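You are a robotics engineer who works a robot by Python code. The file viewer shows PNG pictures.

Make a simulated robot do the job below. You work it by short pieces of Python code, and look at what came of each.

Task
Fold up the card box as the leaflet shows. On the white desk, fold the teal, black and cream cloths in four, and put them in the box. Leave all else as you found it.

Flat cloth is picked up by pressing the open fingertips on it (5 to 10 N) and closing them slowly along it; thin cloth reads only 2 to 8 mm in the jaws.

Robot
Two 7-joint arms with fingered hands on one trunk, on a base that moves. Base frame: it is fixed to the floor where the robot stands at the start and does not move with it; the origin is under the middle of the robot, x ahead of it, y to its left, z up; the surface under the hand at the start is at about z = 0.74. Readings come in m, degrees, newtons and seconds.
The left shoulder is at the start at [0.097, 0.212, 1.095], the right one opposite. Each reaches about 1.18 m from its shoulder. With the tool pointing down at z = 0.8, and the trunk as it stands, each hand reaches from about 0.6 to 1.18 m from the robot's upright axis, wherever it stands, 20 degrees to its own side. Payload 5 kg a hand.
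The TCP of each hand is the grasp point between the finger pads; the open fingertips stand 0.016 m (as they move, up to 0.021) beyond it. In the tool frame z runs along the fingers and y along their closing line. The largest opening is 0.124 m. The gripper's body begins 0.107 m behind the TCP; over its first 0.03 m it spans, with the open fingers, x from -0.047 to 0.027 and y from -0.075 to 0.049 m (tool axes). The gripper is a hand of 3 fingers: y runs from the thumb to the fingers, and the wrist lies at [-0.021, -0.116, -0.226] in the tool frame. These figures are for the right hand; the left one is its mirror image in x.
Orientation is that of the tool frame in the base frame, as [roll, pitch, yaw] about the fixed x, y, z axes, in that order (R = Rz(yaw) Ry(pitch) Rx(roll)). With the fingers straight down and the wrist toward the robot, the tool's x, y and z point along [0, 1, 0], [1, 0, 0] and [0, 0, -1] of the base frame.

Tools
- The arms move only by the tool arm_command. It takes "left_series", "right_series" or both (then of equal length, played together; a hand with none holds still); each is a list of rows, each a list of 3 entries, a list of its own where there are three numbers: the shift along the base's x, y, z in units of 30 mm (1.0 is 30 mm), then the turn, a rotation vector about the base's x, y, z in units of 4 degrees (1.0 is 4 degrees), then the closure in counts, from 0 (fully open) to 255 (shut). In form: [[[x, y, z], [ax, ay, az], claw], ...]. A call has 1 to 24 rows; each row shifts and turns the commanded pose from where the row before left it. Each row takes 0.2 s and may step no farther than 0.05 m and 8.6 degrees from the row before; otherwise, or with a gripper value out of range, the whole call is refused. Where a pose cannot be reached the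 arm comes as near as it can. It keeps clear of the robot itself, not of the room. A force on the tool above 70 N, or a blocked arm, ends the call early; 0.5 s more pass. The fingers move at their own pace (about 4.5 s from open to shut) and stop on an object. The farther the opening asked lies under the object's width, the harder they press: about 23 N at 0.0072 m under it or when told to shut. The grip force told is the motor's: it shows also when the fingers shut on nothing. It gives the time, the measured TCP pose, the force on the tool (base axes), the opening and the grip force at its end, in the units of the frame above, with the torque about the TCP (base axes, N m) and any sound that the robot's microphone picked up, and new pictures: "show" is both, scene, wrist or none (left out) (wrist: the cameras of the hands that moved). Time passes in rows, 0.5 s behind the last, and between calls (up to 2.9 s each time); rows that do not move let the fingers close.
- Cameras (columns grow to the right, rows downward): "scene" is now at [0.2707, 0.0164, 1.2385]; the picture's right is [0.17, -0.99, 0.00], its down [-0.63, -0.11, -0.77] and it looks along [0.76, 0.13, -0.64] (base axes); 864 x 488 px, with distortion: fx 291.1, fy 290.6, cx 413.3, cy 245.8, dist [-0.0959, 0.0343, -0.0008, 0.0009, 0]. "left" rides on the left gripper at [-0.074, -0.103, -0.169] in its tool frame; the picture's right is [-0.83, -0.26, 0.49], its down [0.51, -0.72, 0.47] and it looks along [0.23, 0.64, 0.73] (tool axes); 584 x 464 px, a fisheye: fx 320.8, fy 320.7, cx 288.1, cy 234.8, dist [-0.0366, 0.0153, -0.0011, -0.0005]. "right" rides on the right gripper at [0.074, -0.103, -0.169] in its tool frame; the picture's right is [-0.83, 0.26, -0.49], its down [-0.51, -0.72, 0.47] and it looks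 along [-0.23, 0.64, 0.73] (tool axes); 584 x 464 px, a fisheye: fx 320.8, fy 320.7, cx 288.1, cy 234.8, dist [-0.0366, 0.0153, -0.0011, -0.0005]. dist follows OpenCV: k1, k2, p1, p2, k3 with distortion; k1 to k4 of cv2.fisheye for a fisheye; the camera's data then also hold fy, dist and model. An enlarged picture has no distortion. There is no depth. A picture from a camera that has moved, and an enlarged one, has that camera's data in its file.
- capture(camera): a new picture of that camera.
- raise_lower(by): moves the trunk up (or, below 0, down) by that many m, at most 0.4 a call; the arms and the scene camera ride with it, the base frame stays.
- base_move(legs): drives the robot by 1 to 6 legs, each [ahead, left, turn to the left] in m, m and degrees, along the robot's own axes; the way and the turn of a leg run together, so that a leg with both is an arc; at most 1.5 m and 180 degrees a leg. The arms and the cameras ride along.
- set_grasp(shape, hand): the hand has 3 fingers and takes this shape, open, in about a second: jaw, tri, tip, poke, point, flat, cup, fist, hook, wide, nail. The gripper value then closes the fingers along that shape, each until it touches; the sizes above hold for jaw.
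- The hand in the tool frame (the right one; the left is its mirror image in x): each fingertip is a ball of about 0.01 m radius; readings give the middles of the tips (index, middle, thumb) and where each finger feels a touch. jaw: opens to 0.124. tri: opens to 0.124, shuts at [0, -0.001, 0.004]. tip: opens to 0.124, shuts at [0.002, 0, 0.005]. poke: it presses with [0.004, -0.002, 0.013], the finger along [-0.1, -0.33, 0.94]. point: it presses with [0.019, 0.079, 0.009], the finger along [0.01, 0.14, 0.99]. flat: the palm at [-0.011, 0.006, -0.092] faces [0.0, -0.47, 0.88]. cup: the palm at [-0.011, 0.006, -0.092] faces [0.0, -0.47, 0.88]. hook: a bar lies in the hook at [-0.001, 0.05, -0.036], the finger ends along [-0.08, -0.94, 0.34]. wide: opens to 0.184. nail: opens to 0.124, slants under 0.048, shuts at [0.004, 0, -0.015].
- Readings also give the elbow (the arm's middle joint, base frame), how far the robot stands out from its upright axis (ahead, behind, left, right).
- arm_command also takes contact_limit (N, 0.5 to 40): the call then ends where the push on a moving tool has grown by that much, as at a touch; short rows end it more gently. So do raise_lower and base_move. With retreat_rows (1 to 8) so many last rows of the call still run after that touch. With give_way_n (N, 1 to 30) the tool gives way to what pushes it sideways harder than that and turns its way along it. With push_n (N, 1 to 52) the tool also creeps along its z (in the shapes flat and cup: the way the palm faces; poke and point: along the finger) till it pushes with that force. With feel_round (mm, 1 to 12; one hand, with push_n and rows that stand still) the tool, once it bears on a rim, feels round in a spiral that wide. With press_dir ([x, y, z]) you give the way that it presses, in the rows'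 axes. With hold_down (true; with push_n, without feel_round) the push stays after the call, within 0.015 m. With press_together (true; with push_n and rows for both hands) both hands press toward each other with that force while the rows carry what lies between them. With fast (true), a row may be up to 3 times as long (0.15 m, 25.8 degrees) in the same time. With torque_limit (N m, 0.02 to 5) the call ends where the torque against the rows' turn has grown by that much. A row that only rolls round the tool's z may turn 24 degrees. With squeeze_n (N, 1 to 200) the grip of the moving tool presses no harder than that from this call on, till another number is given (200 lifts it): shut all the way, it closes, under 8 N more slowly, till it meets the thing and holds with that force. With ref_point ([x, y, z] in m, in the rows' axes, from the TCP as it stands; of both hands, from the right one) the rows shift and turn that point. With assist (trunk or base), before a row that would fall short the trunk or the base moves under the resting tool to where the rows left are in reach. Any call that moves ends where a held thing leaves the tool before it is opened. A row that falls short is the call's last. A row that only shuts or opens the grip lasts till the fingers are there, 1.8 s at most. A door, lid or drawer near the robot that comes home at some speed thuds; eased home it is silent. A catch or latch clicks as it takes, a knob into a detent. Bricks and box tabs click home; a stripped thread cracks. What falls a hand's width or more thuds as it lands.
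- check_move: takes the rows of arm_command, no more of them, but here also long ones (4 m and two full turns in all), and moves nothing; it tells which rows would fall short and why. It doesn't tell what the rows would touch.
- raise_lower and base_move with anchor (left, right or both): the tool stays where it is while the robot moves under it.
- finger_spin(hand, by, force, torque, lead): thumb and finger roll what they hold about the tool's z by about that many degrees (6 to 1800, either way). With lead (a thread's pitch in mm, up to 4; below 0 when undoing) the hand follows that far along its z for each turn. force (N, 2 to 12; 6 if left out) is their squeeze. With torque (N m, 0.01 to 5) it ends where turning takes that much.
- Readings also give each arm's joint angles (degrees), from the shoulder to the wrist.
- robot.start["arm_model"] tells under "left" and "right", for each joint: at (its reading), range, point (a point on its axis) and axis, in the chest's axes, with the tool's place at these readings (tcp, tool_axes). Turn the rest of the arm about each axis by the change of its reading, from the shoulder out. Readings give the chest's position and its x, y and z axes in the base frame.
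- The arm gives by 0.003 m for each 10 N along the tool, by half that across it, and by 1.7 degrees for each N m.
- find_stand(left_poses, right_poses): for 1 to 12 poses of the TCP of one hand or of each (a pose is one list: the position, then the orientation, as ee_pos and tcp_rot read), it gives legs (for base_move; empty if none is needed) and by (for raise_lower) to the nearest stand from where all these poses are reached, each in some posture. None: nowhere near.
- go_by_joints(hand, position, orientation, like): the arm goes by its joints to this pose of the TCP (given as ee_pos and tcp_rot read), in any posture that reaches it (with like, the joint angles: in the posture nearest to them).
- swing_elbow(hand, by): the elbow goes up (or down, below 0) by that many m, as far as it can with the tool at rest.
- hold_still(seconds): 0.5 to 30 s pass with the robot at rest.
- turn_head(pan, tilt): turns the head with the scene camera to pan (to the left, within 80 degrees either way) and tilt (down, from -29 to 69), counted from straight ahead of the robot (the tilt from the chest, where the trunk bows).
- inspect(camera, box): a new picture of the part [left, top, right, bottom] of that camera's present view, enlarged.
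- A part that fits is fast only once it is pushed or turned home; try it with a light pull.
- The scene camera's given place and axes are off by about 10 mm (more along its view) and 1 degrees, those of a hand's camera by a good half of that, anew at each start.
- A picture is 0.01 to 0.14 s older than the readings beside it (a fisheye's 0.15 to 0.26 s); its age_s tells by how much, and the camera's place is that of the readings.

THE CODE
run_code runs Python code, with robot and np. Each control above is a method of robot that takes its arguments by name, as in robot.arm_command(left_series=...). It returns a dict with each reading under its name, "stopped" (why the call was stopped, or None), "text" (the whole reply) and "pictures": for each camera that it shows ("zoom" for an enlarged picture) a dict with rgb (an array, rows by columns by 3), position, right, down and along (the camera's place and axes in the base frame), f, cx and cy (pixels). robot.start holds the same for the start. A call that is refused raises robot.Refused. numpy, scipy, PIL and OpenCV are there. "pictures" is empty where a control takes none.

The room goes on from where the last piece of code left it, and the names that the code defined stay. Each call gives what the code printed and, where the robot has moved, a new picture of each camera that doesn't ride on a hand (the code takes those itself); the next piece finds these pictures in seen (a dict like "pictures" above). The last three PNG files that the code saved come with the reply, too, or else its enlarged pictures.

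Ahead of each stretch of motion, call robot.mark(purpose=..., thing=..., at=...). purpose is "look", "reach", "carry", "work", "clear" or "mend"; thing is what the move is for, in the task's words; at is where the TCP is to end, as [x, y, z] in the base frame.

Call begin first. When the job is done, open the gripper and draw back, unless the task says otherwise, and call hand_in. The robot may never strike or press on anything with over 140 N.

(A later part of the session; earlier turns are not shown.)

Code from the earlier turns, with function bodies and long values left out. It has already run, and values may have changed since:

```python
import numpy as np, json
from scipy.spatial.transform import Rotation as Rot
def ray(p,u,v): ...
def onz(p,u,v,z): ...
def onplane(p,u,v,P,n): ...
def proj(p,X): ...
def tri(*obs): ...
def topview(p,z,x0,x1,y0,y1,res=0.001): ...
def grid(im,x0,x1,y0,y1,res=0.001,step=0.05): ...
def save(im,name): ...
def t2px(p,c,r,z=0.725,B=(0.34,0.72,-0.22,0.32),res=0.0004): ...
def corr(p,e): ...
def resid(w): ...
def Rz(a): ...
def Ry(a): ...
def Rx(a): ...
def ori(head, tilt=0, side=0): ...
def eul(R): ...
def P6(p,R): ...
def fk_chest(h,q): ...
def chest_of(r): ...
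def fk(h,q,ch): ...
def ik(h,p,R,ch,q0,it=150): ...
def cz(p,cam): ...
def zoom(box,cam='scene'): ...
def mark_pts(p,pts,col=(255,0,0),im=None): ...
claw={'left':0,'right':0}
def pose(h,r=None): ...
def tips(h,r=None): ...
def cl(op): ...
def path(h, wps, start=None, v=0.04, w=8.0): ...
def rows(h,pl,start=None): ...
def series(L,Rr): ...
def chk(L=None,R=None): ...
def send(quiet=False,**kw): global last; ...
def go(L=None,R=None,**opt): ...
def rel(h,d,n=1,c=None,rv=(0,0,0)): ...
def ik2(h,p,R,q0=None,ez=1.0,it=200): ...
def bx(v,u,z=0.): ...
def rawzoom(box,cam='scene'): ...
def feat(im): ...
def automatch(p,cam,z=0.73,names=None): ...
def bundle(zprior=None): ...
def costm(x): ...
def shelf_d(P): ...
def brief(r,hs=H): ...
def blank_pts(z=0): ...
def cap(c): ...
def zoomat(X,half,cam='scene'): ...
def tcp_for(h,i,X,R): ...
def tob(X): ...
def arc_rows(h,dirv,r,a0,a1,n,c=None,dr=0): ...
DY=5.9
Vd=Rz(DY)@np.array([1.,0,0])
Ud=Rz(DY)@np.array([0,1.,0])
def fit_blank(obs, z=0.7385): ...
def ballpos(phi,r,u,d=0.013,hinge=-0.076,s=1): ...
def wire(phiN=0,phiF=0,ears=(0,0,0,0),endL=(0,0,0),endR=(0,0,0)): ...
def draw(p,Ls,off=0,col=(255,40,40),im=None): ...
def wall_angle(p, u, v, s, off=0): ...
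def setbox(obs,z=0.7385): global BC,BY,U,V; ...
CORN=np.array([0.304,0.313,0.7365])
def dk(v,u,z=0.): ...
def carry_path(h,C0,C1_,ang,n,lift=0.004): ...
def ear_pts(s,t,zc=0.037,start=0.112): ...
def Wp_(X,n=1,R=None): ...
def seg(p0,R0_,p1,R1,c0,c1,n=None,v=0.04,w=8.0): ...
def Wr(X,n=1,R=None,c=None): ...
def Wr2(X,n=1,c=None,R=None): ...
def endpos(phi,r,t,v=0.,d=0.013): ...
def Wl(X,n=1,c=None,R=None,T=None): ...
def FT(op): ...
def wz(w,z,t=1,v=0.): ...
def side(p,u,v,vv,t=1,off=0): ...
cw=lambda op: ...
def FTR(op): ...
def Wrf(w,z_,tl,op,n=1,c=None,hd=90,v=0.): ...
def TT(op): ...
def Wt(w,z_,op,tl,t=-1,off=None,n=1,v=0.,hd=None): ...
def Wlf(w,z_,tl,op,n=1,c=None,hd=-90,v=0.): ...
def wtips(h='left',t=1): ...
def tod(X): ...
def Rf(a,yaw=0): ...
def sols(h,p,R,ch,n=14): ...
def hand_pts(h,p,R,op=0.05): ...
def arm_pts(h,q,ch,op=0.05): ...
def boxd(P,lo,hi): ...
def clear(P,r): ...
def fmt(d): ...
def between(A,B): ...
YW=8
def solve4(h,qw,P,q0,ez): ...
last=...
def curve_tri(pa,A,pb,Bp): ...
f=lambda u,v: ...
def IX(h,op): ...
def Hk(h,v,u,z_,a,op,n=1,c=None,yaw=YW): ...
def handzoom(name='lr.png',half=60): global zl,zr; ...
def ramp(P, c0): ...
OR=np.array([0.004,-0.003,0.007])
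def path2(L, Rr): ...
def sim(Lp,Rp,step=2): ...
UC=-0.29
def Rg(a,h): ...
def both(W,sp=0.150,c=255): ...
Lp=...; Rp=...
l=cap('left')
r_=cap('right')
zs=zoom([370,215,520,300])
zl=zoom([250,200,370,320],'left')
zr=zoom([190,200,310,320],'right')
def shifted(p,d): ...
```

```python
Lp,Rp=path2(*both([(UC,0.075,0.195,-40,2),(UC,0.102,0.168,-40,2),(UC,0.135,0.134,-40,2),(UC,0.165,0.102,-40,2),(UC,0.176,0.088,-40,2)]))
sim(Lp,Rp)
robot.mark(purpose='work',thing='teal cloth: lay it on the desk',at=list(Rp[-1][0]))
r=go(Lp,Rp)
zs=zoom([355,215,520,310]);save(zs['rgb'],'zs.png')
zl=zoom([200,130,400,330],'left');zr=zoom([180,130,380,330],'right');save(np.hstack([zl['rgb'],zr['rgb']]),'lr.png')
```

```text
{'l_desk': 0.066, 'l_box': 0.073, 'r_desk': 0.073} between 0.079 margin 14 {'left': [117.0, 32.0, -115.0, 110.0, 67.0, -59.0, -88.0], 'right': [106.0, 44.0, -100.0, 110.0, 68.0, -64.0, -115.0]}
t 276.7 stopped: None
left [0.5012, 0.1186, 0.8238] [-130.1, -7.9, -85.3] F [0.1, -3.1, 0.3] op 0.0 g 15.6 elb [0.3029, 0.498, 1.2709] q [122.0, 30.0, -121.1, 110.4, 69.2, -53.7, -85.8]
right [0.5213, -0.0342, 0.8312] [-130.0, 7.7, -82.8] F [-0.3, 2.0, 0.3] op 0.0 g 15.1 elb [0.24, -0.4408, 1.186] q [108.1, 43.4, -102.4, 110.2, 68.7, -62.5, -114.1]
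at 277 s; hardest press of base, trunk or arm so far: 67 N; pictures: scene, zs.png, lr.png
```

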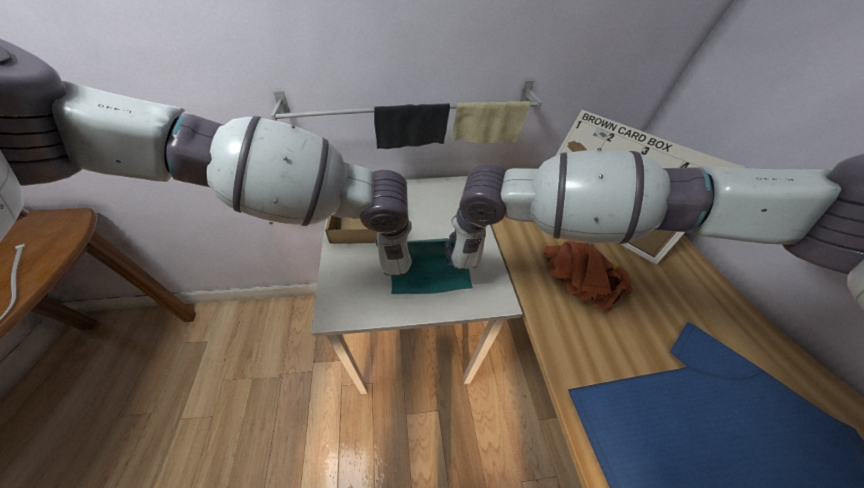

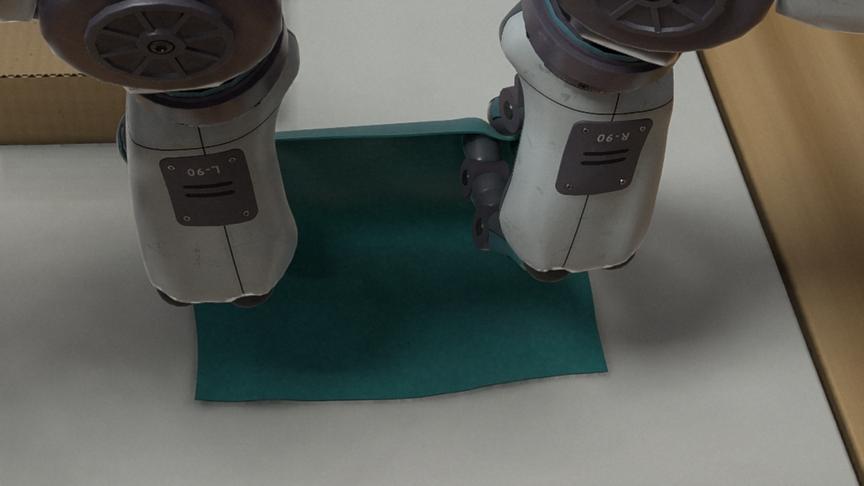

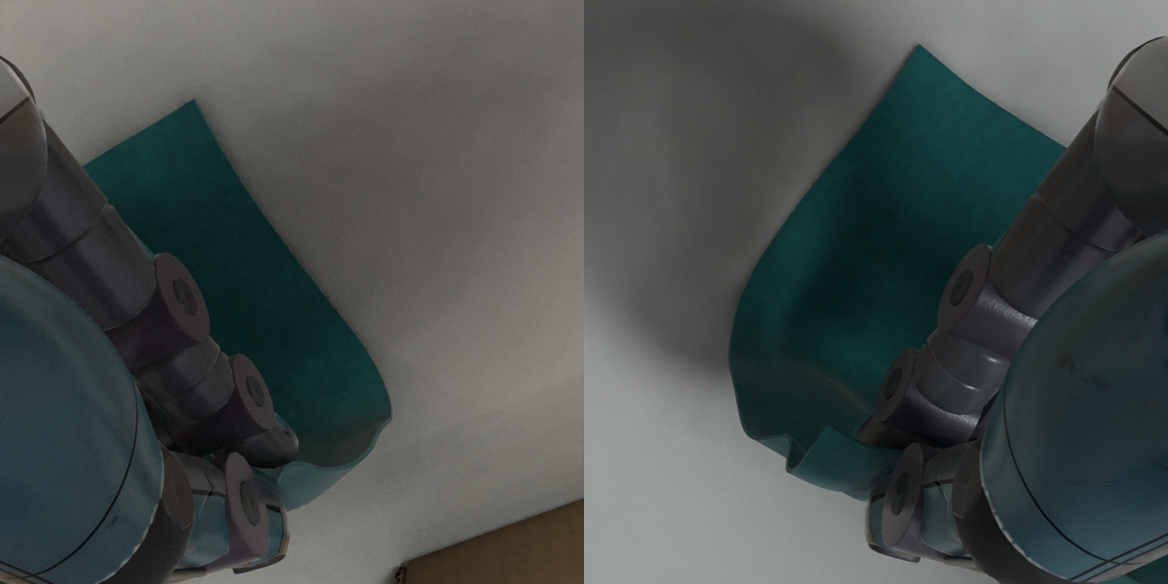

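```python
ZD=CORN[2]
def od(p,u,v,h=0.002): return tod(onz(p,u,v,ZD+h))[:2].round(4)
print('scene',od(zs,195,399),od(zs,608,371),od(zs,410,397))
print('left',od(zl,195,99),'side',od(zl,330,305),'right',od(zr,335,44,0.009),'side',od(zr,200,228,0.009))
print(tod(pose('left')[0]).round(4),tod(pose('right')[0]).round(4))
print('held right corner',tod(onz(zr,245,425,pose('right')[0][2]+0.005)).round(4))
```

```text
scene [ 0.0911 -0.1958] [ 0.0874 -0.4102] [ 0.0818 -0.3056]
left [ 0.0881 -0.1893] side [ 0.1673 -0.1894] right [ 0.091 -0.407] side [ 0.1611 -0.41  ]
[ 0.1762 -0.2136  0.0873] [ 0.1805 -0.3677  0.0947]
held right corner [ 0.18   -0.3954  0.0997]
at 277 s; hardest press of base, trunk or arm so far: 67 N; pictures: none, as the robot has not moved
```

```python
U2=UC-0.004
Lp,Rp=path2(*both([(U2,0.156,0.079,-42,2),(U2,0.136,0.062,-44,2),(U2,0.122,0.044,-46,2),(U2,0.114,0.029,-48,2)],sp=0.152))
sim(Lp,Rp)
robot.mark(purpose='work',thing='teal cloth: first fold',at=list(Rp[-1][0]))
r=go(Lp,Rp)
zs=zoom([355,225,520,320]);save(zs['rgb'],'zs.png')
zl=zoom([220,200,400,380],'left');zr=zoom([180,200,360,380],'right');save(np.hstack([zl['rgb'],zr['rgb']]),'lr.png')
```

```text
{'l_desk': 0.007, 'l_box': 0.08, 'r_desk': 0.014} between 0.081 margin 27 {'left': [113.0, 31.0, -116.0, 111.0, 70.0, -57.0, -87.0], 'right': [103.0, 45.0, -102.0, 112.0, 71.0, -64.0, -115.0]}
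t 278.8 stopped: None
left [0.4392, 0.1074, 0.766] [-137.7, -7.9, -84.4] F [0.0, -3.6, 0.5] op 0.0 g 14.9 elb [0.308, 0.4889, 1.237] q [117.6, 28.8, -122.3, 111.5, 71.3, -52.6, -84.7]
right [0.4591, -0.0459, 0.772] [-137.7, 8.1, -83.5] F [-0.6, 2.6, -0.3] op 0.0 g 15.5 elb [0.2278, -0.4499, 1.164] q [104.6, 44.7, -105.0, 112.1, 71.2, -62.5, -114.3]
at 279 s; hardest press of base, trunk or arm so far: 67 N; pictures: scene, zs.png, lr.png
```

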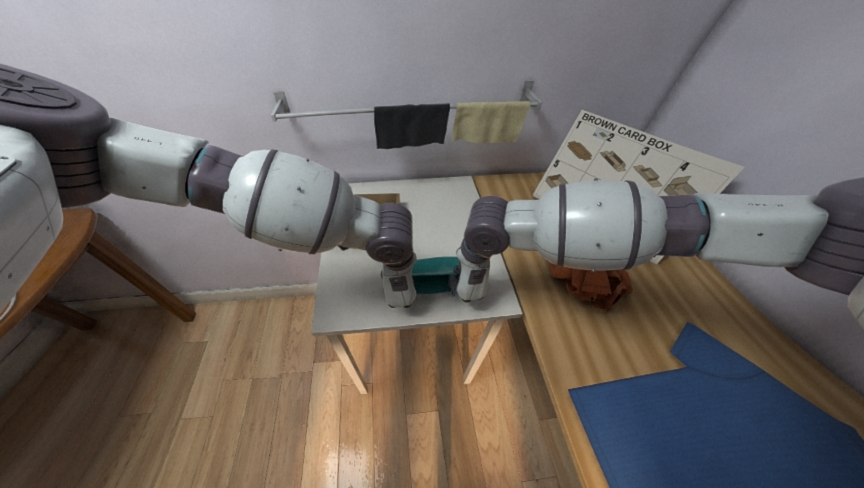

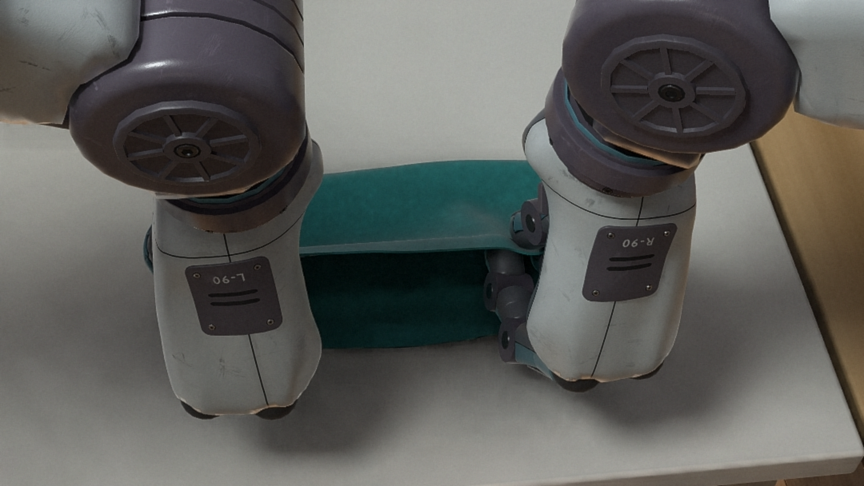

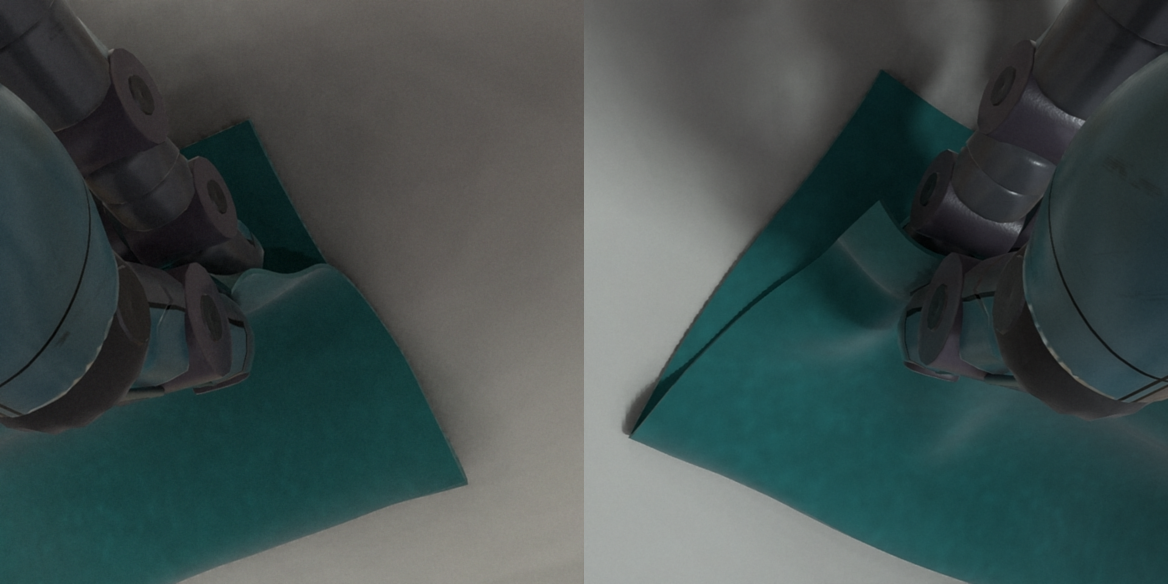

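```python
print('left: bottom corner',od(zl,249,121),'fold',od(zl,467,484,0.005),'edge',od(zl,330,265,0.025),od(zl,250,268,0.03),od(zl,233,290,0.035))
print('right: bottom corner',od(zr,298,70,0.009),'fold',od(zr,48,436,0.012),'held corner',od(zr,295,201,0.04))
print('scene: hem',od(zs,400,347),'fold',od(zs,400,165,0.008),od(zs,470,160,0.008),'held hem',od(zs,400,253,0.04))
print(tod(pose('left')[0]).round(4),tod(pose('right')[0]).round(4))
zl2=zoom([270,250,340,320],'left');save(zl2['rgb'],'a.png')
```

```text
left: bottom corner [ 0.0882 -0.1902] fold [ 0.1923 -0.1897] edge [ 0.1239 -0.1833] [ 0.1153 -0.1981] [ 0.1169 -0.2021]
right: bottom corner [ 0.0869 -0.4068] fold [ 0.1924 -0.4111] held corner [ 0.1101 -0.4014]
scene: hem [ 0.0812 -0.3002] fold [ 0.1939 -0.3154] [ 0.1937 -0.3551] held hem [ 0.1133 -0.3028]
[ 0.1133 -0.2184  0.0295] [ 0.1174 -0.3729  0.0355]
at 279 s; hardest press of base, trunk or arm so far: 67 N; pictures: a.png
```

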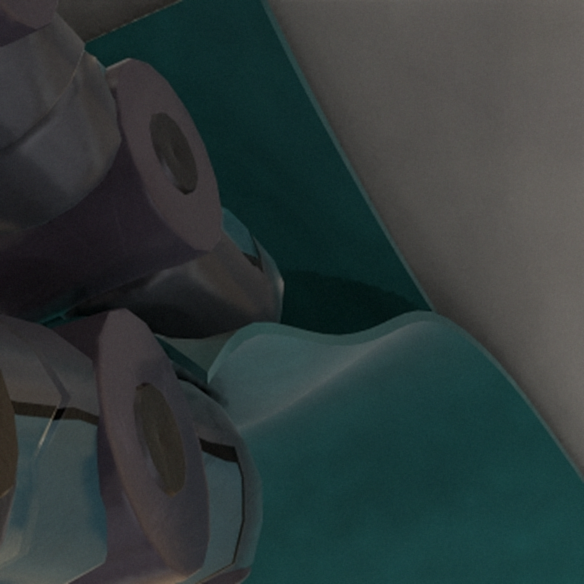

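```python
def slerp(Ra,Rb,t): return Rot.from_rotvec(Rot.from_matrix(Rb@Ra.T).as_rotvec()*t).as_matrix()@Ra
c1=cl(0.016)
L1,R1=both([(U2+0.001,0.103,0.028,-48,2)],sp=0.154)
L2,R2=both([(U2+0.001,0.103,0.032,-48,3,c1)],sp=0.156)
L3,R3=both([(U2+0.001,0.078,0.031,-48,3,c1),(U2+0.001,0.052,0.038,-48,2,cl(0.03)),(U2+0.001,0.045,0.075,-48,2,cl(0.04))],sp=0.170)
Lp,Rp=path2(L1+L2+L3,R1+R2+R3)
RV=ori(DY-90,0)
La=path('left',[(dk(0.09,-0.17,0.13),slerp(Rg(-48,'left'),RV,0.6),cl(0.04),8)],start=Lp[-1][:2])
Ra=path('right',[(dk(0.12,-0.47,0.14)+OR,Rg(-32,'right'),cl(0.05),4),(dk(0.26,-0.55,0.18)+OR,Rg(-8,'right'),cl(0.05),4)],start=Rp[-1][:2])
sim(Lp+La,Rp+Ra);print(len(Lp+La),len(Rp+Ra))
q=ik('right',Ra[-1][0],Ra[-1][1],chest_of(last),last['right_joint angles'],it=16);print(q[3],shelf_d(q[3]))
```

```text
{'l_desk': 0.002, 'r_desk': 0.009, 'r_orange': 0.08, 'r_shelf': 0.117} between 0.083 margin 19 {'left': [109.0, 46.0, -98.0, 114.0, 92.0, -57.0, -57.0], 'right': [102.0, 63.0, -94.0, 111.0, 42.0, -41.0, -119.0]}
20 20
[ 0.1202 -0.5467  1.1985] 0.19994894034092475
at 279 s; hardest press of base, trunk or arm so far: 67 N; pictures: none, as the robot has not moved
```

```python
up=lambda P,d:[(p+[0,0,d],R,c) for p,R,c in P]
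robot.mark(purpose='work',thing='teal cloth: finish first fold and let go',at=list(La[-1][0]))
r=go(up(Lp,0.001)+La,up(Rp,0.001)+Ra)
def look(name='zs.png',box=(355,225,520,320)):
    global zs
    zs=zoom(box);save(zs['rgb'],name)
look()
save(np.hstack([cap('left')['rgb'],cap('right')['rgb']]),'lr.png')
```

```text
t 283.2 stopped: None
left [0.4112, 0.154, 0.8667] [-165.7, -11.6, -28.9] F [0.2, -0.4, 0.2] op 0.0399 g 0.1 elb [0.2358, 0.599, 1.2529] q [119.4, 44.9, -110.8, 114.3, 96.9, -49.2, -57.8]
right [0.6237, -0.2119, 0.924] [-97.9, 6.0, -79.0] F [-0.3, -0.2, 0.1] op 0.0491 g 0.1 elb [0.1189, -0.5471, 1.1969] q [106.2, 62.7, -99.5, 110.7, 41.6, -40.1, -117.1]
at 283 s; hardest press of base, trunk or arm so far: 67 N; pictures: scene, zs.png, lr.png
```

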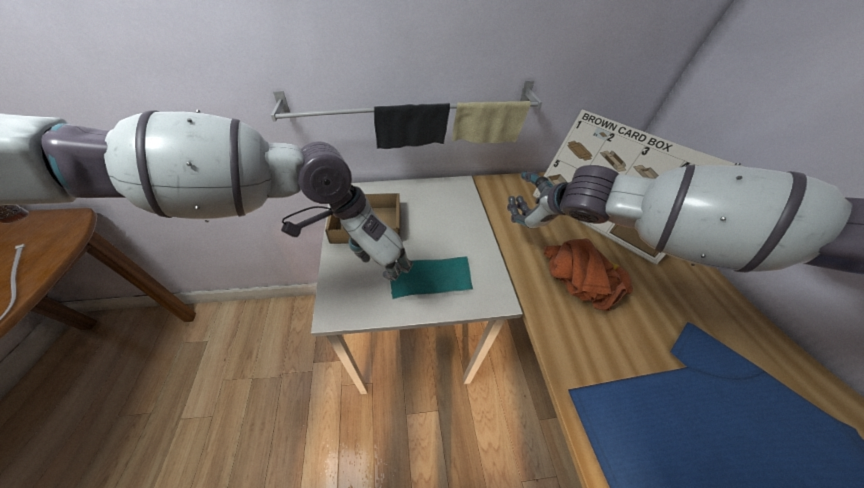

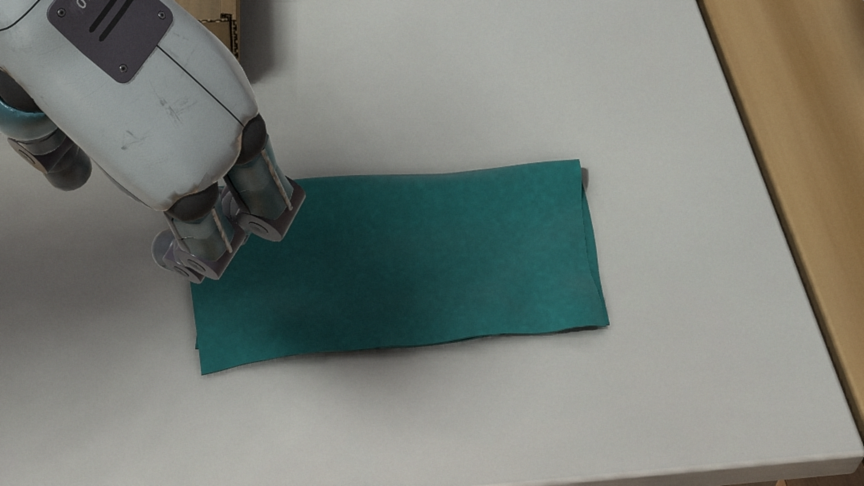

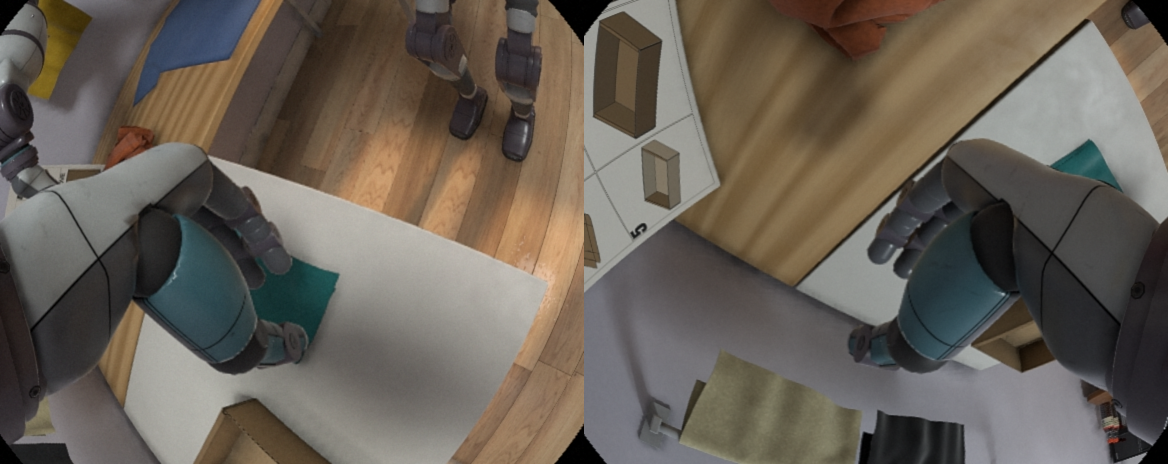

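```python
print([od(zs,*p,0.004) for p in((202,375),(196,349),(609,324),(580,160),(596,245),(586,245),(300,179),(420,174),(420,345))])
l=cap('left');zl=zoom([260,240,360,340],'left');save(zl['rgb'],'a.png')
zz=zoom([445,250,490,297]);save(zz['rgb'],'b.png')
```

```text
[array([ 0.0734, -0.1984]), array([ 0.0887, -0.1961]), array([ 0.0832, -0.4096]), array([ 0.1907, -0.4178]), array([ 0.1326, -0.4139]), array([ 0.1331, -0.4085]), array([ 0.1923, -0.259 ]), array([ 0.1894, -0.3264]), array([ 0.0802, -0.3104])]
at 283 s; hardest press of base, trunk or arm so far: 67 N; pictures: a.png, b.png
```

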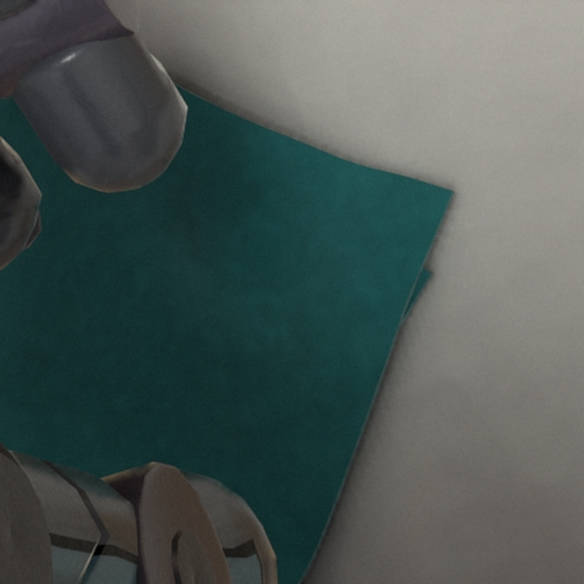

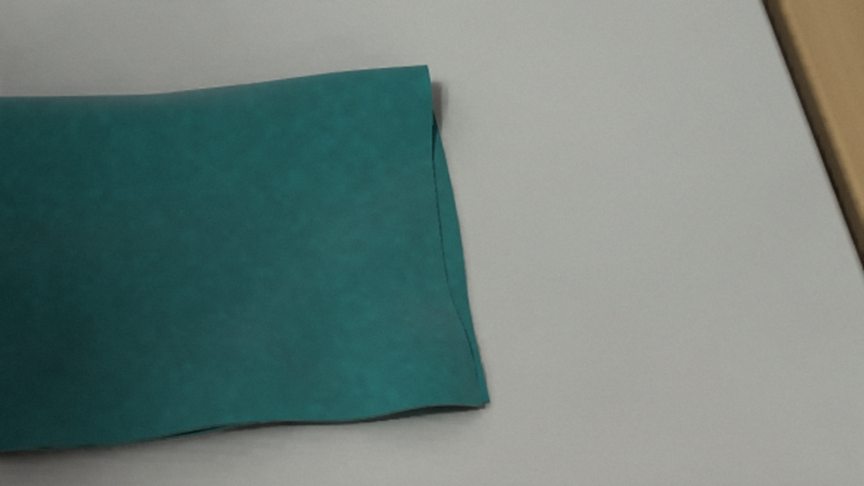

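```python
RV=ori(DY-90,-3)
pT=dk(0.138,-0.391,0.034)
Lp=path('left',[(dk(0.13,-0.33,0.095),slerp(pose('left')[1],RV,0.75),cl(0.044),5),(dk(0.138,-0.385,0.055),RV,cl(0.044),3),(pT,RV,cl(0.044),2)])
sim(Lp,None)
robot.mark(purpose='reach',thing='teal cloth: right edge',at=list(pT))
r=go(Lp,None)
print([tod(x).round(4) for x in tips('left')])
zz=zoom([425,225,515,305]);save(mark_pts(zz,tips('left')),'b.png')
zl=zoom([190,180,390,380],'left');save(zl['rgb'],'a.png')
```

```text
{'l_desk': 0.017} between 0.084 margin 33 {'left': [105.0, 21.0, -104.0, 89.0, 91.0, -39.0, -20.0], 'right': [106.0, 63.0, -100.0, 111.0, 42.0, -40.0, -117.0]}
t 285.7 stopped: None
left [0.4814, -0.0627, 0.7706] [-177.0, -0.1, 5.7] F [0.1, 0.0, -0.1] op 0.0437 g 0.0 elb [0.328, 0.419, 1.1699] q [108.3, 20.2, -108.9, 88.8, 94.5, -35.5, -20.9]
[array([ 0.1291, -0.4229,  0.0274]), array([ 0.1527, -0.4227,  0.0273]), array([ 0.1396, -0.3601,  0.0328])]
at 286 s; hardest press of base, trunk or arm so far: 67 N; pictures: scene, b.png, a.png
```

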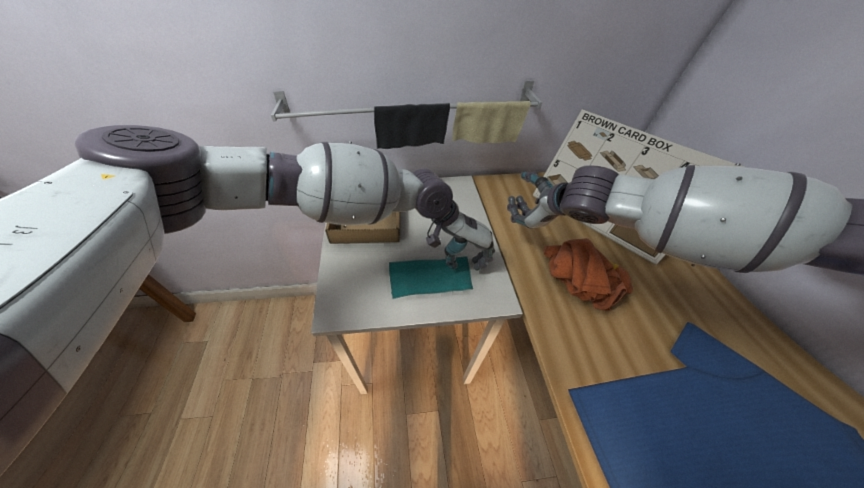

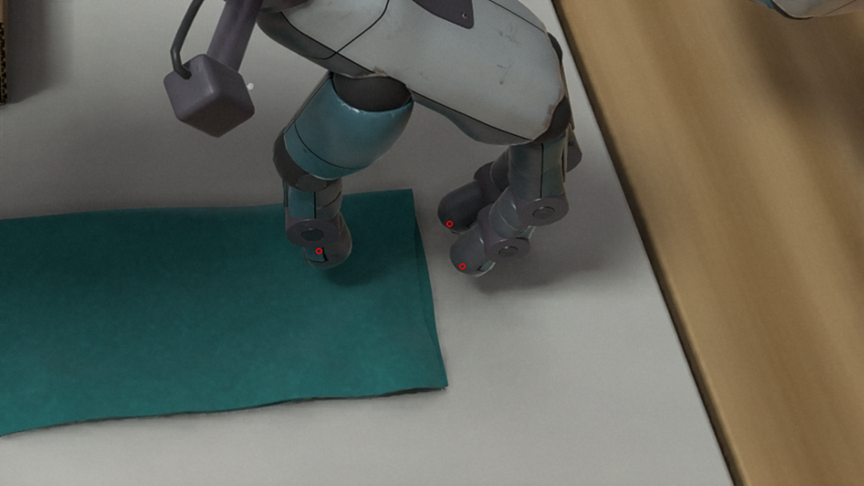

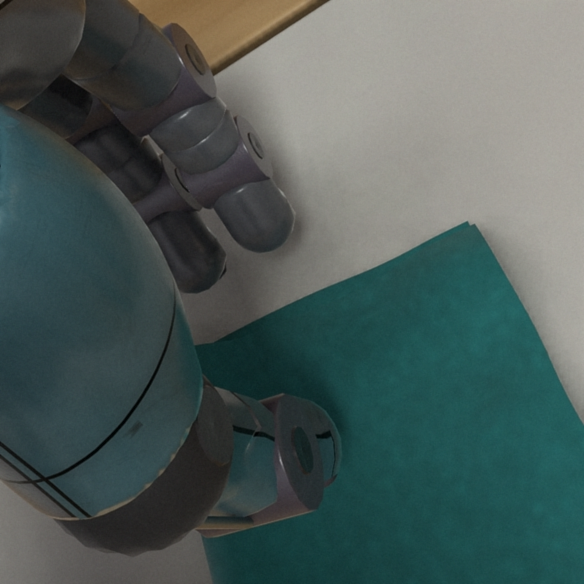

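```python
print([od(zl,*p,0.002) for p in((470,222),(330,288),(210,344))])
ue=od(zl,330,288,0.002)[1];uf=tod(tips('left')[0])[1];du=np.clip((ue-0.014)-uf,-0.006,0.006);print(ue,uf,du)
p,R=pose('left')
robot.mark(purpose='work',thing='teal cloth: pinch up its right edge',at=list(p+[0,0,-0.016]))
r=send(left_series=rel('left',Ud*du+[0,0,-0.012],2))
r=send(left_series=rel('left',[0,0,0],4),push_n=7)
print([tod(x).round(4) for x in tips('left')])
zl=zoom([220,210,360,350],'left');save(zl['rgb'],'a.png')
```

```text
[array([ 0.0801, -0.4035]), array([ 0.1252, -0.4066]), array([ 0.1678, -0.4097])]
-0.4066 -0.4229052681269225 0.002305268126922444
t 286.5 stopped: None
left [0.4816, -0.0605, 0.7598] [-177.0, -0.1, 5.6] F [-0.1, 0.4, 0.1] op 0.0437 g 0.0 elb [0.3279, 0.417, 1.1671] q [107.9, 20.0, -109.8, 88.1, 94.9, -34.6, -21.7]
t 287.6 stopped: None
left [0.481, -0.0603, 0.752] [-177.4, -0.1, 5.6] F [-0.5, -0.3, 6.6] op 0.0437 g 0.1 elb [0.3261, 0.4169, 1.1589] q [107.0, 20.0, -109.6, 87.6, 94.7, -34.1, -22.3]
   left_mean force : [0.21, -0.16, 2.26]
   left_touch : [[-0.0139, 0.0318, 0.0166], None, None]
   right_mean force : [-0.07, -0.32, 0.01]
[array([ 0.1289, -0.4205,  0.009 ]), array([ 0.1525, -0.4203,  0.0089]), array([ 0.1395, -0.3577,  0.0139])]
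at 288 s; hardest press of base, trunk or arm so far: 67 N; pictures: scene, a.png
```

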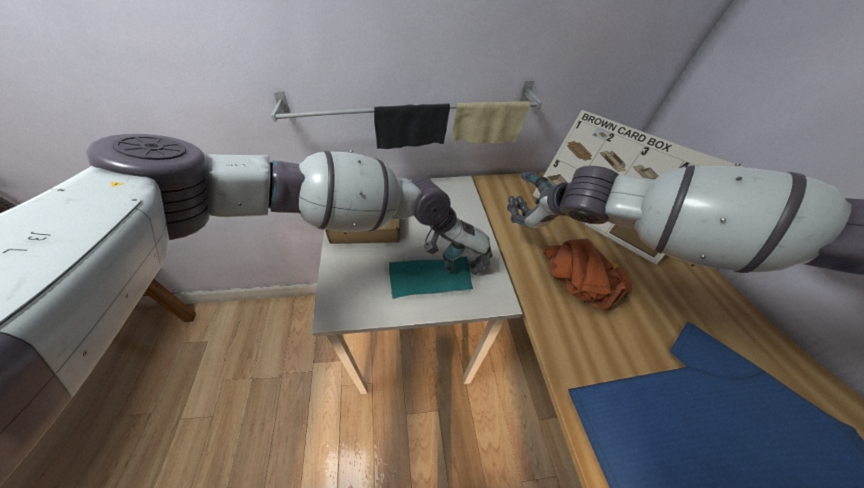

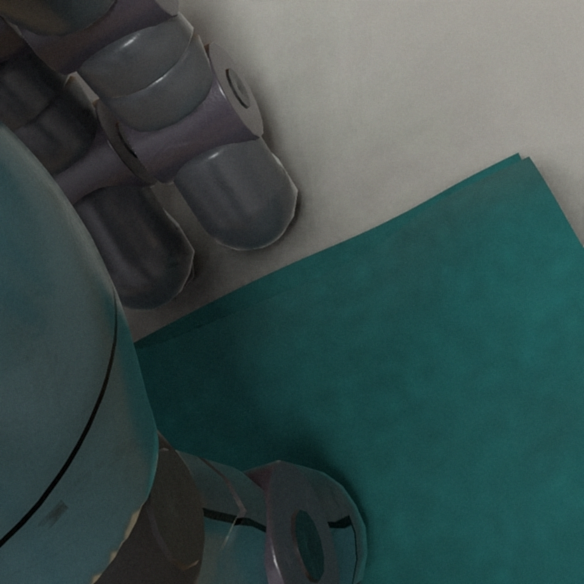

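```python
c0=claw['left'];N=9
rw=rel('left',[0,0,0],2,c0,-Vd*2.5)
for k in range(1,N+1): rw+=rel('left',Ud*0.021/N,1,int(c0+(255-c0)*k/N))
rw+=rel('left',[0,0,0],2,255)
r=send(left_series=rw,push_n=7,squeeze_n=15)
print([tod(x).round(4) for x in tips('left')])
zl=zoom([210,190,390,370],'left');save(zl['rgb'],'a.png')
zz=zoom([425,235,500,305]);save(zz['rgb'],'b.png')
```

```text
t 290.7 stopped: None
left [0.4789, -0.0404, 0.7499] [-179.7, -0.2, 5.6] F [-1.4, -0.9, 8.3] op 0.0092 g 14.9 elb [0.3152, 0.444, 1.149] q [105.5, 23.4, -108.2, 89.4, 95.2, -32.8, -25.4]
   left_mean force : [-0.27, -2.02, 8.46]
   left_touch : [[-0.0133, 0.0109, 0.0152], None, None]
   right_mean force : [-0.19, -0.28, -0.17]
[array([ 0.1293, -0.3801,  0.0097]), array([ 0.1541, -0.3803,  0.011 ]), array([ 0.1372, -0.3619,  0.0121])]
at 291 s; hardest press of base, trunk or arm so far: 67 N; pictures: scene, a.png, b.png
```

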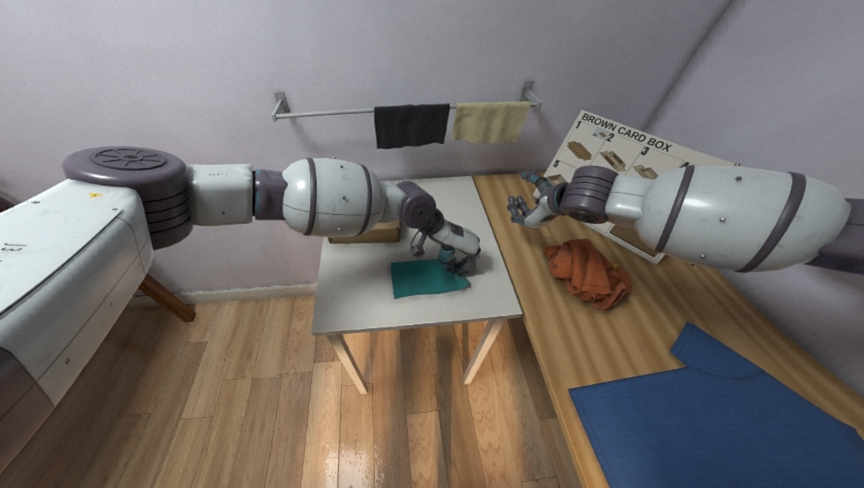

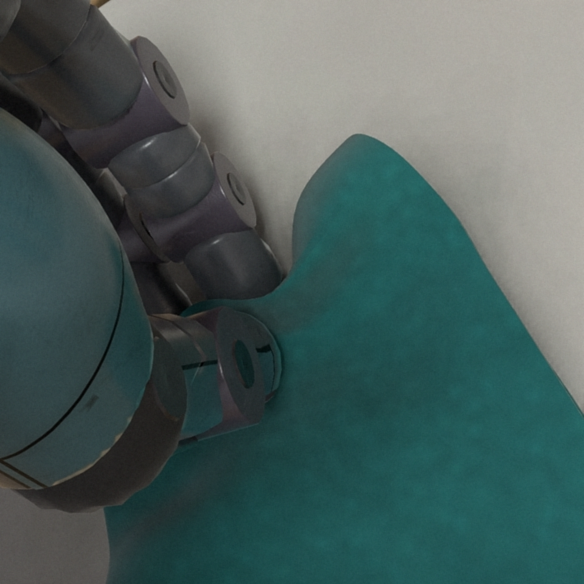

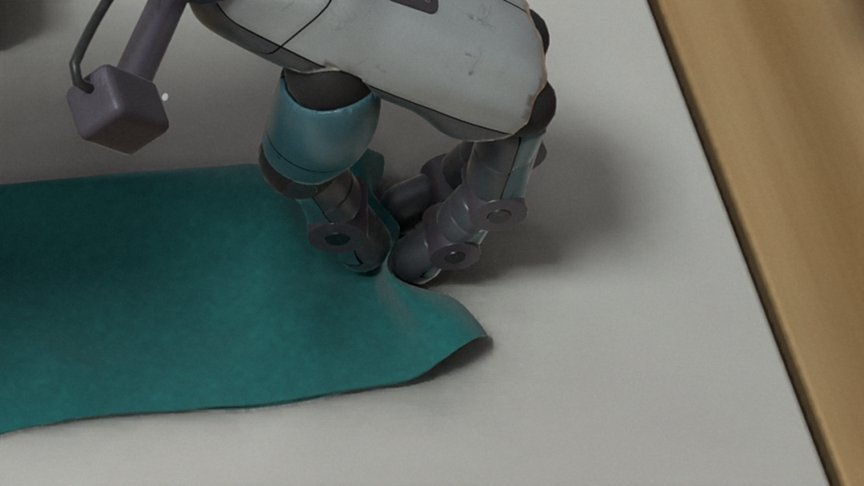

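```python
def RL(t): return ori(DY-90,t)
VF=0.138
Lp=path('left',[(dk(VF,-0.368,0.036),RL(0),255,2),(dk(VF,-0.348,0.062),RL(5),255,2),(dk(VF,-0.318,0.078),RL(13),255,2)])
robot.mark(purpose='work',thing='teal cloth: second fold',at=list(dk(VF,-0.226,0.028)))
r=go(Lp,None)
zl=zoom([190,150,450,410],'left');save(zl['rgb'],'a.png')
look('b.png',(375,225,500,310))
zr=zoom([400,100,584,284],'right');save(zr['rgb'],'c.png')
```

```text
t 292.6 stopped: None
left [0.4748, 0.0121, 0.8105] [167.5, -0.2, 6.1] F [0.0, 0.0, 0.0] op 0.0069 g 15.1 elb [0.2631, 0.541, 1.1343] q [101.0, 36.5, -98.6, 97.7, 105.2, -30.0, -40.1]
at 293 s; hardest press of base, trunk or arm so far: 67 N; pictures: scene, a.png, b.png, c.png
```

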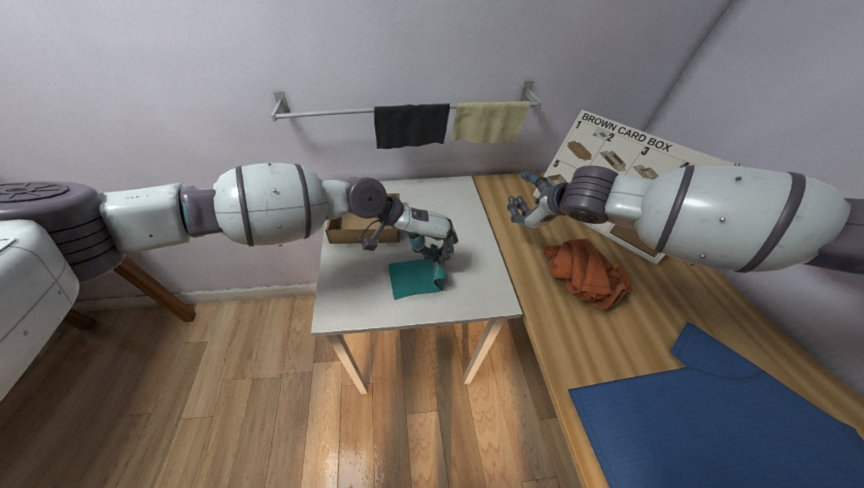

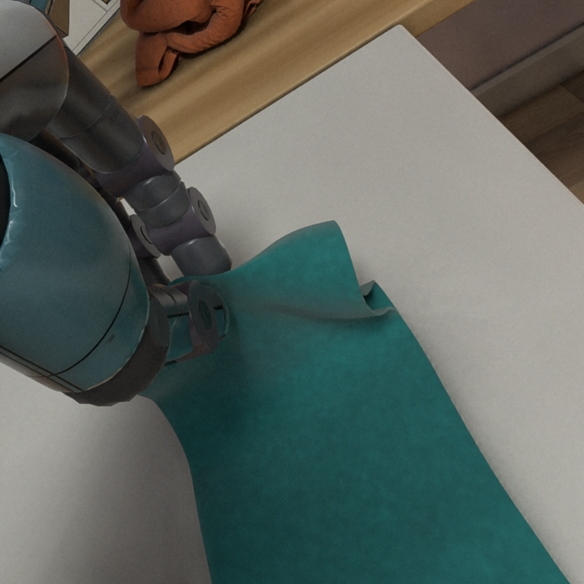

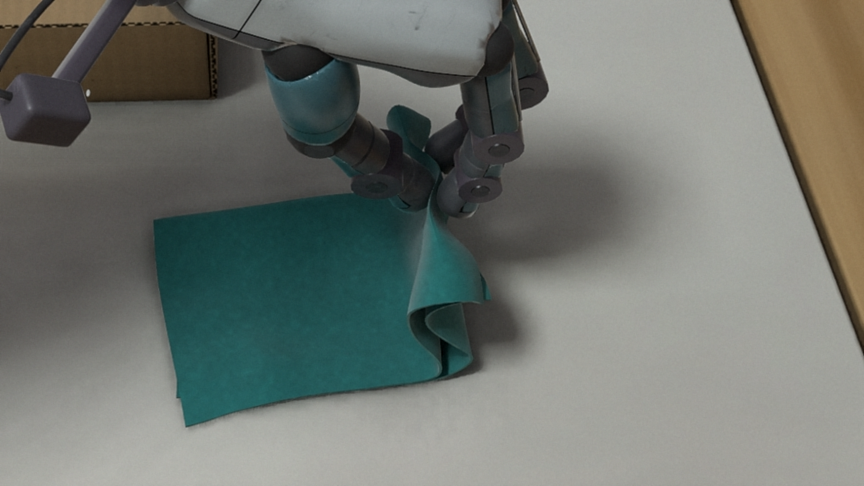

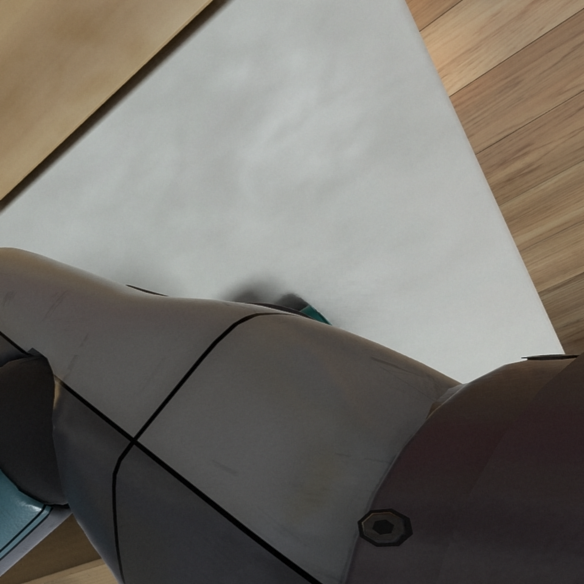

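```python
print('left edge',od(zs,154,219,0.006),od(zs,178,398),od(zs,186,426))
Lp=path('left',[(dk(VF,-0.285,0.074),RL(22),255,2),(dk(VF,-0.256,0.060),RL(31),255,2),(dk(VF,-0.238,0.044),RL(38),255,2),(dk(VF,-0.229,0.034),RL(42),255,2)])
sim(Lp,None)
r=go(Lp,None)
zl=zoom([190,150,450,410],'left');save(zl['rgb'],'a.png')
look('b.png',(365,235,470,310))
```

```text
left edge [ 0.1857 -0.1934] [ 0.0862 -0.2   ] [ 0.0714 -0.2028]
{'l_desk': 0.013, 'l_box': 0.085} between 0.201 margin 25 {'left': [64.0, 43.0, -61.0, 89.0, 139.0, -44.0, -94.0], 'right': [106.0, 63.0, -99.0, 111.0, 41.0, -40.0, -117.0]}
t 295.4 stopped: None
left [0.4644, 0.0998, 0.7706] [138.0, 0.2, 5.8] F [-0.8, 0.3, 0.7] op 0.0069 g 15.3 elb [0.1191, 0.5941, 0.974] q [66.0, 43.9, -64.0, 89.2, 142.5, -42.6, -95.9]
at 295 s; hardest press of base, trunk or arm so far: 67 N; pictures: scene, a.png, b.png
```

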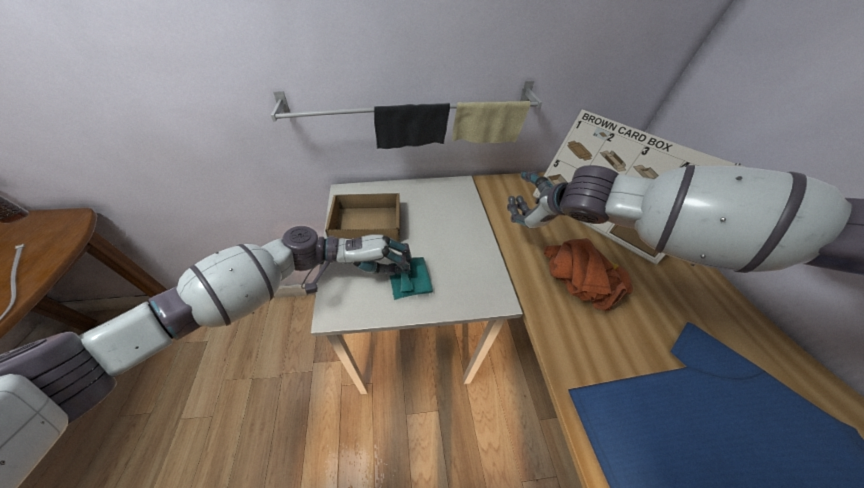

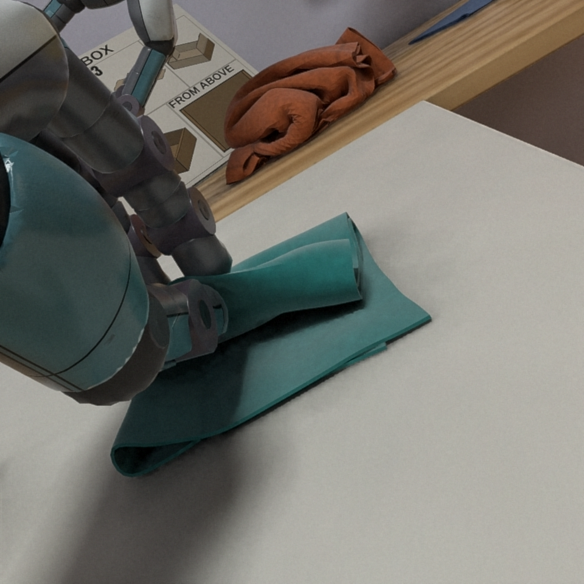

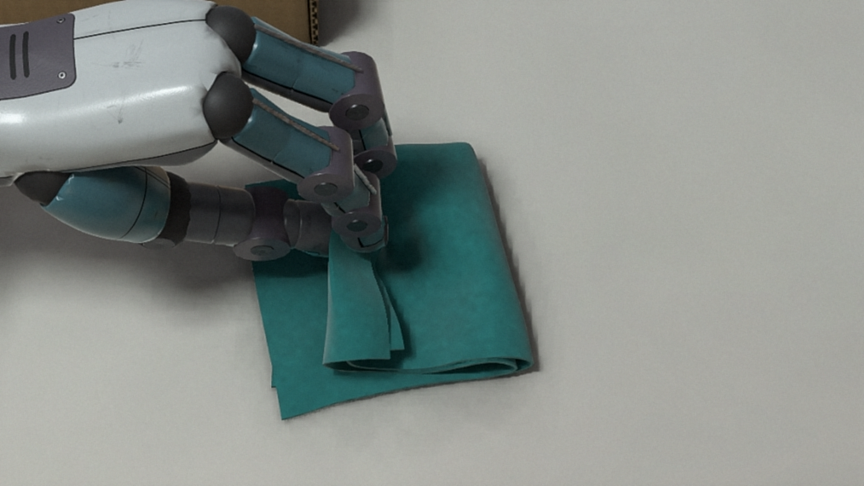

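```python
print('spine',od(zs,533,365,0.006),od(zs,474,148,0.01),'left',od(zs,247,185,0.008),od(zs,272,388),od(zs,281,419))
for n,a,b in(('cuff edge',(390,358),(350,240)),('loop',(324,363),(360,297)),('spine',(533,365),(347,213)),('corner',(281,419),(431,319))):
    X,e=tri((zs,*a),(zl,*b));print(n,tod(X).round(4),e)
print(tod(pose('left')[0]),[tod(x).round(4) for x in tips('left')])
```

```text
spine [ 0.0841 -0.3045] [ 0.1925 -0.2936] left [ 0.1833 -0.1941] [ 0.0859 -0.1997] [ 0.0715 -0.2026]
cuff edge [ 0.0813 -0.2466  0.0189] [0.0032, 0.0032]
loop [ 0.0868 -0.2206  0.0088] [0.0039, 0.0039]
spine [ 0.0791 -0.3035  0.0113] [0.0016, 0.0016]
corner [ 0.0691 -0.2018  0.0003] [0.003, 0.003]
[ 0.1376 -0.2286  0.0341] [array([ 0.1281, -0.2388,  0.0384]), array([ 0.1535, -0.2374,  0.0382]), array([ 0.1372, -0.2245,  0.0289])]
at 295 s; hardest press of base, trunk or arm so far: 67 N; pictures: none, as the robot has not moved
```

```python
c1=cl(0.024)
Lp=path('left',[(dk(VF-0.002,-0.242,0.030),RL(42),255,2),(dk(VF-0.002,-0.243,0.036),RL(40),c1,4)])
robot.mark(purpose='work',thing='teal cloth: finish second fold and let go',at=list(Lp[-1][0]))
r=go(Lp,None)
zl=zoom([190,150,450,410],'left');save(zl['rgb'],'a.png')
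look('b.png',(365,235,470,310))
print([tod(x).round(4) for x in tips('left')])
```

```text
t 296.9 stopped: None
left [0.4642, 0.0858, 0.7721] [139.8, 0.1, 5.8] F [-0.9, 0.2, 0.6] op 0.0244 g 0.0 elb [0.122, 0.587, 0.9699] q [65.7, 42.7, -63.1, 90.2, 137.0, -41.5, -91.2]
[array([ 0.1271, -0.2622,  0.0455]), array([ 0.152 , -0.2636,  0.0466]), array([ 0.1365, -0.2267,  0.0183])]
at 297 s; hardest press of base, trunk or arm so far: 67 N; pictures: scene, a.png, b.png
```

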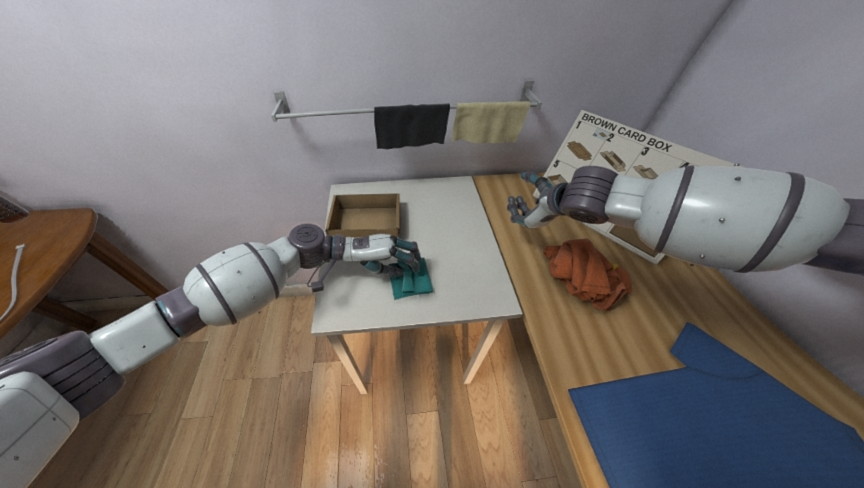

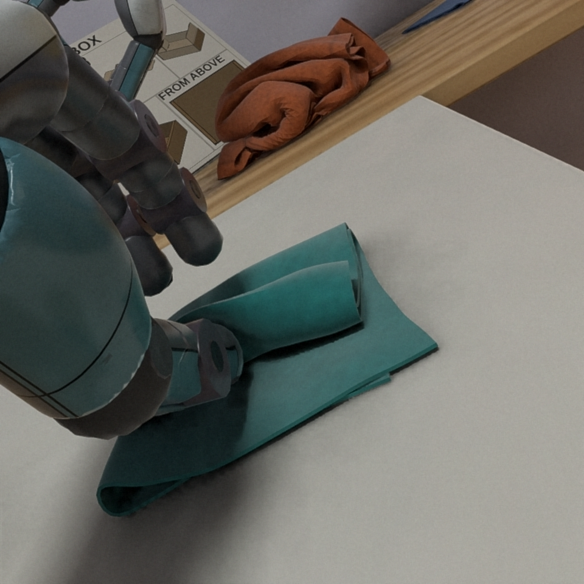

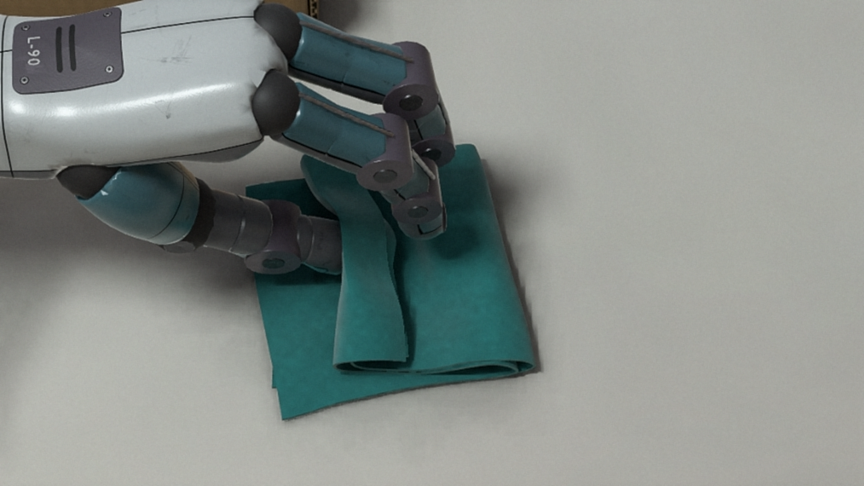

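```python
curve_tri(zs,[(408,360),(404,320),(398,285),(393,255),(392,235)],zl,[(350,262),(310,265),(270,283),(230,298),(180,315)])
X,e=tri((zs,334,362),(zl,360,321));print(tod(X),e)
curve_tri(zs,[(460,372),(500,362)],zl,[(360,290),(356,250),(347,225)])
zr=zoom([440,110,560,230],'right');save(zr['rgb'],'c.png')
zz=zoom([390,255,440,300]);save(zz['rgb'],'b.png')
```

```text
(408, 360) [333. 263.] [ 0.0862 -0.2542  0.0151] [0.0001, 0.0001]
   (404, 320) [290. 274.] [ 0.1021 -0.2542  0.0193] [0.0, 0.0]
   (398, 285) [253. 289.] [ 0.1175 -0.2532  0.0213] [0.0001, 0.0001]
   (393, 255) [219. 302.] [ 0.131  -0.2524  0.0235] [0.0001, 0.0001]
   (392, 235) [198. 309.] [ 0.1401 -0.2528  0.0248] [0.0001, 0.0001]
[ 0.0881 -0.2244  0.0074] [0.0039, 0.0039]
   (460, 372) [347. 225.] [ 0.076  -0.2737  0.019 ] [0.0003, 0.0003]
   (500, 362) [347. 225.] [ 0.079  -0.29    0.0147] [0.0025, 0.0025]
at 297 s; hardest press of base, trunk or arm so far: 67 N; pictures: c.png, b.png
```

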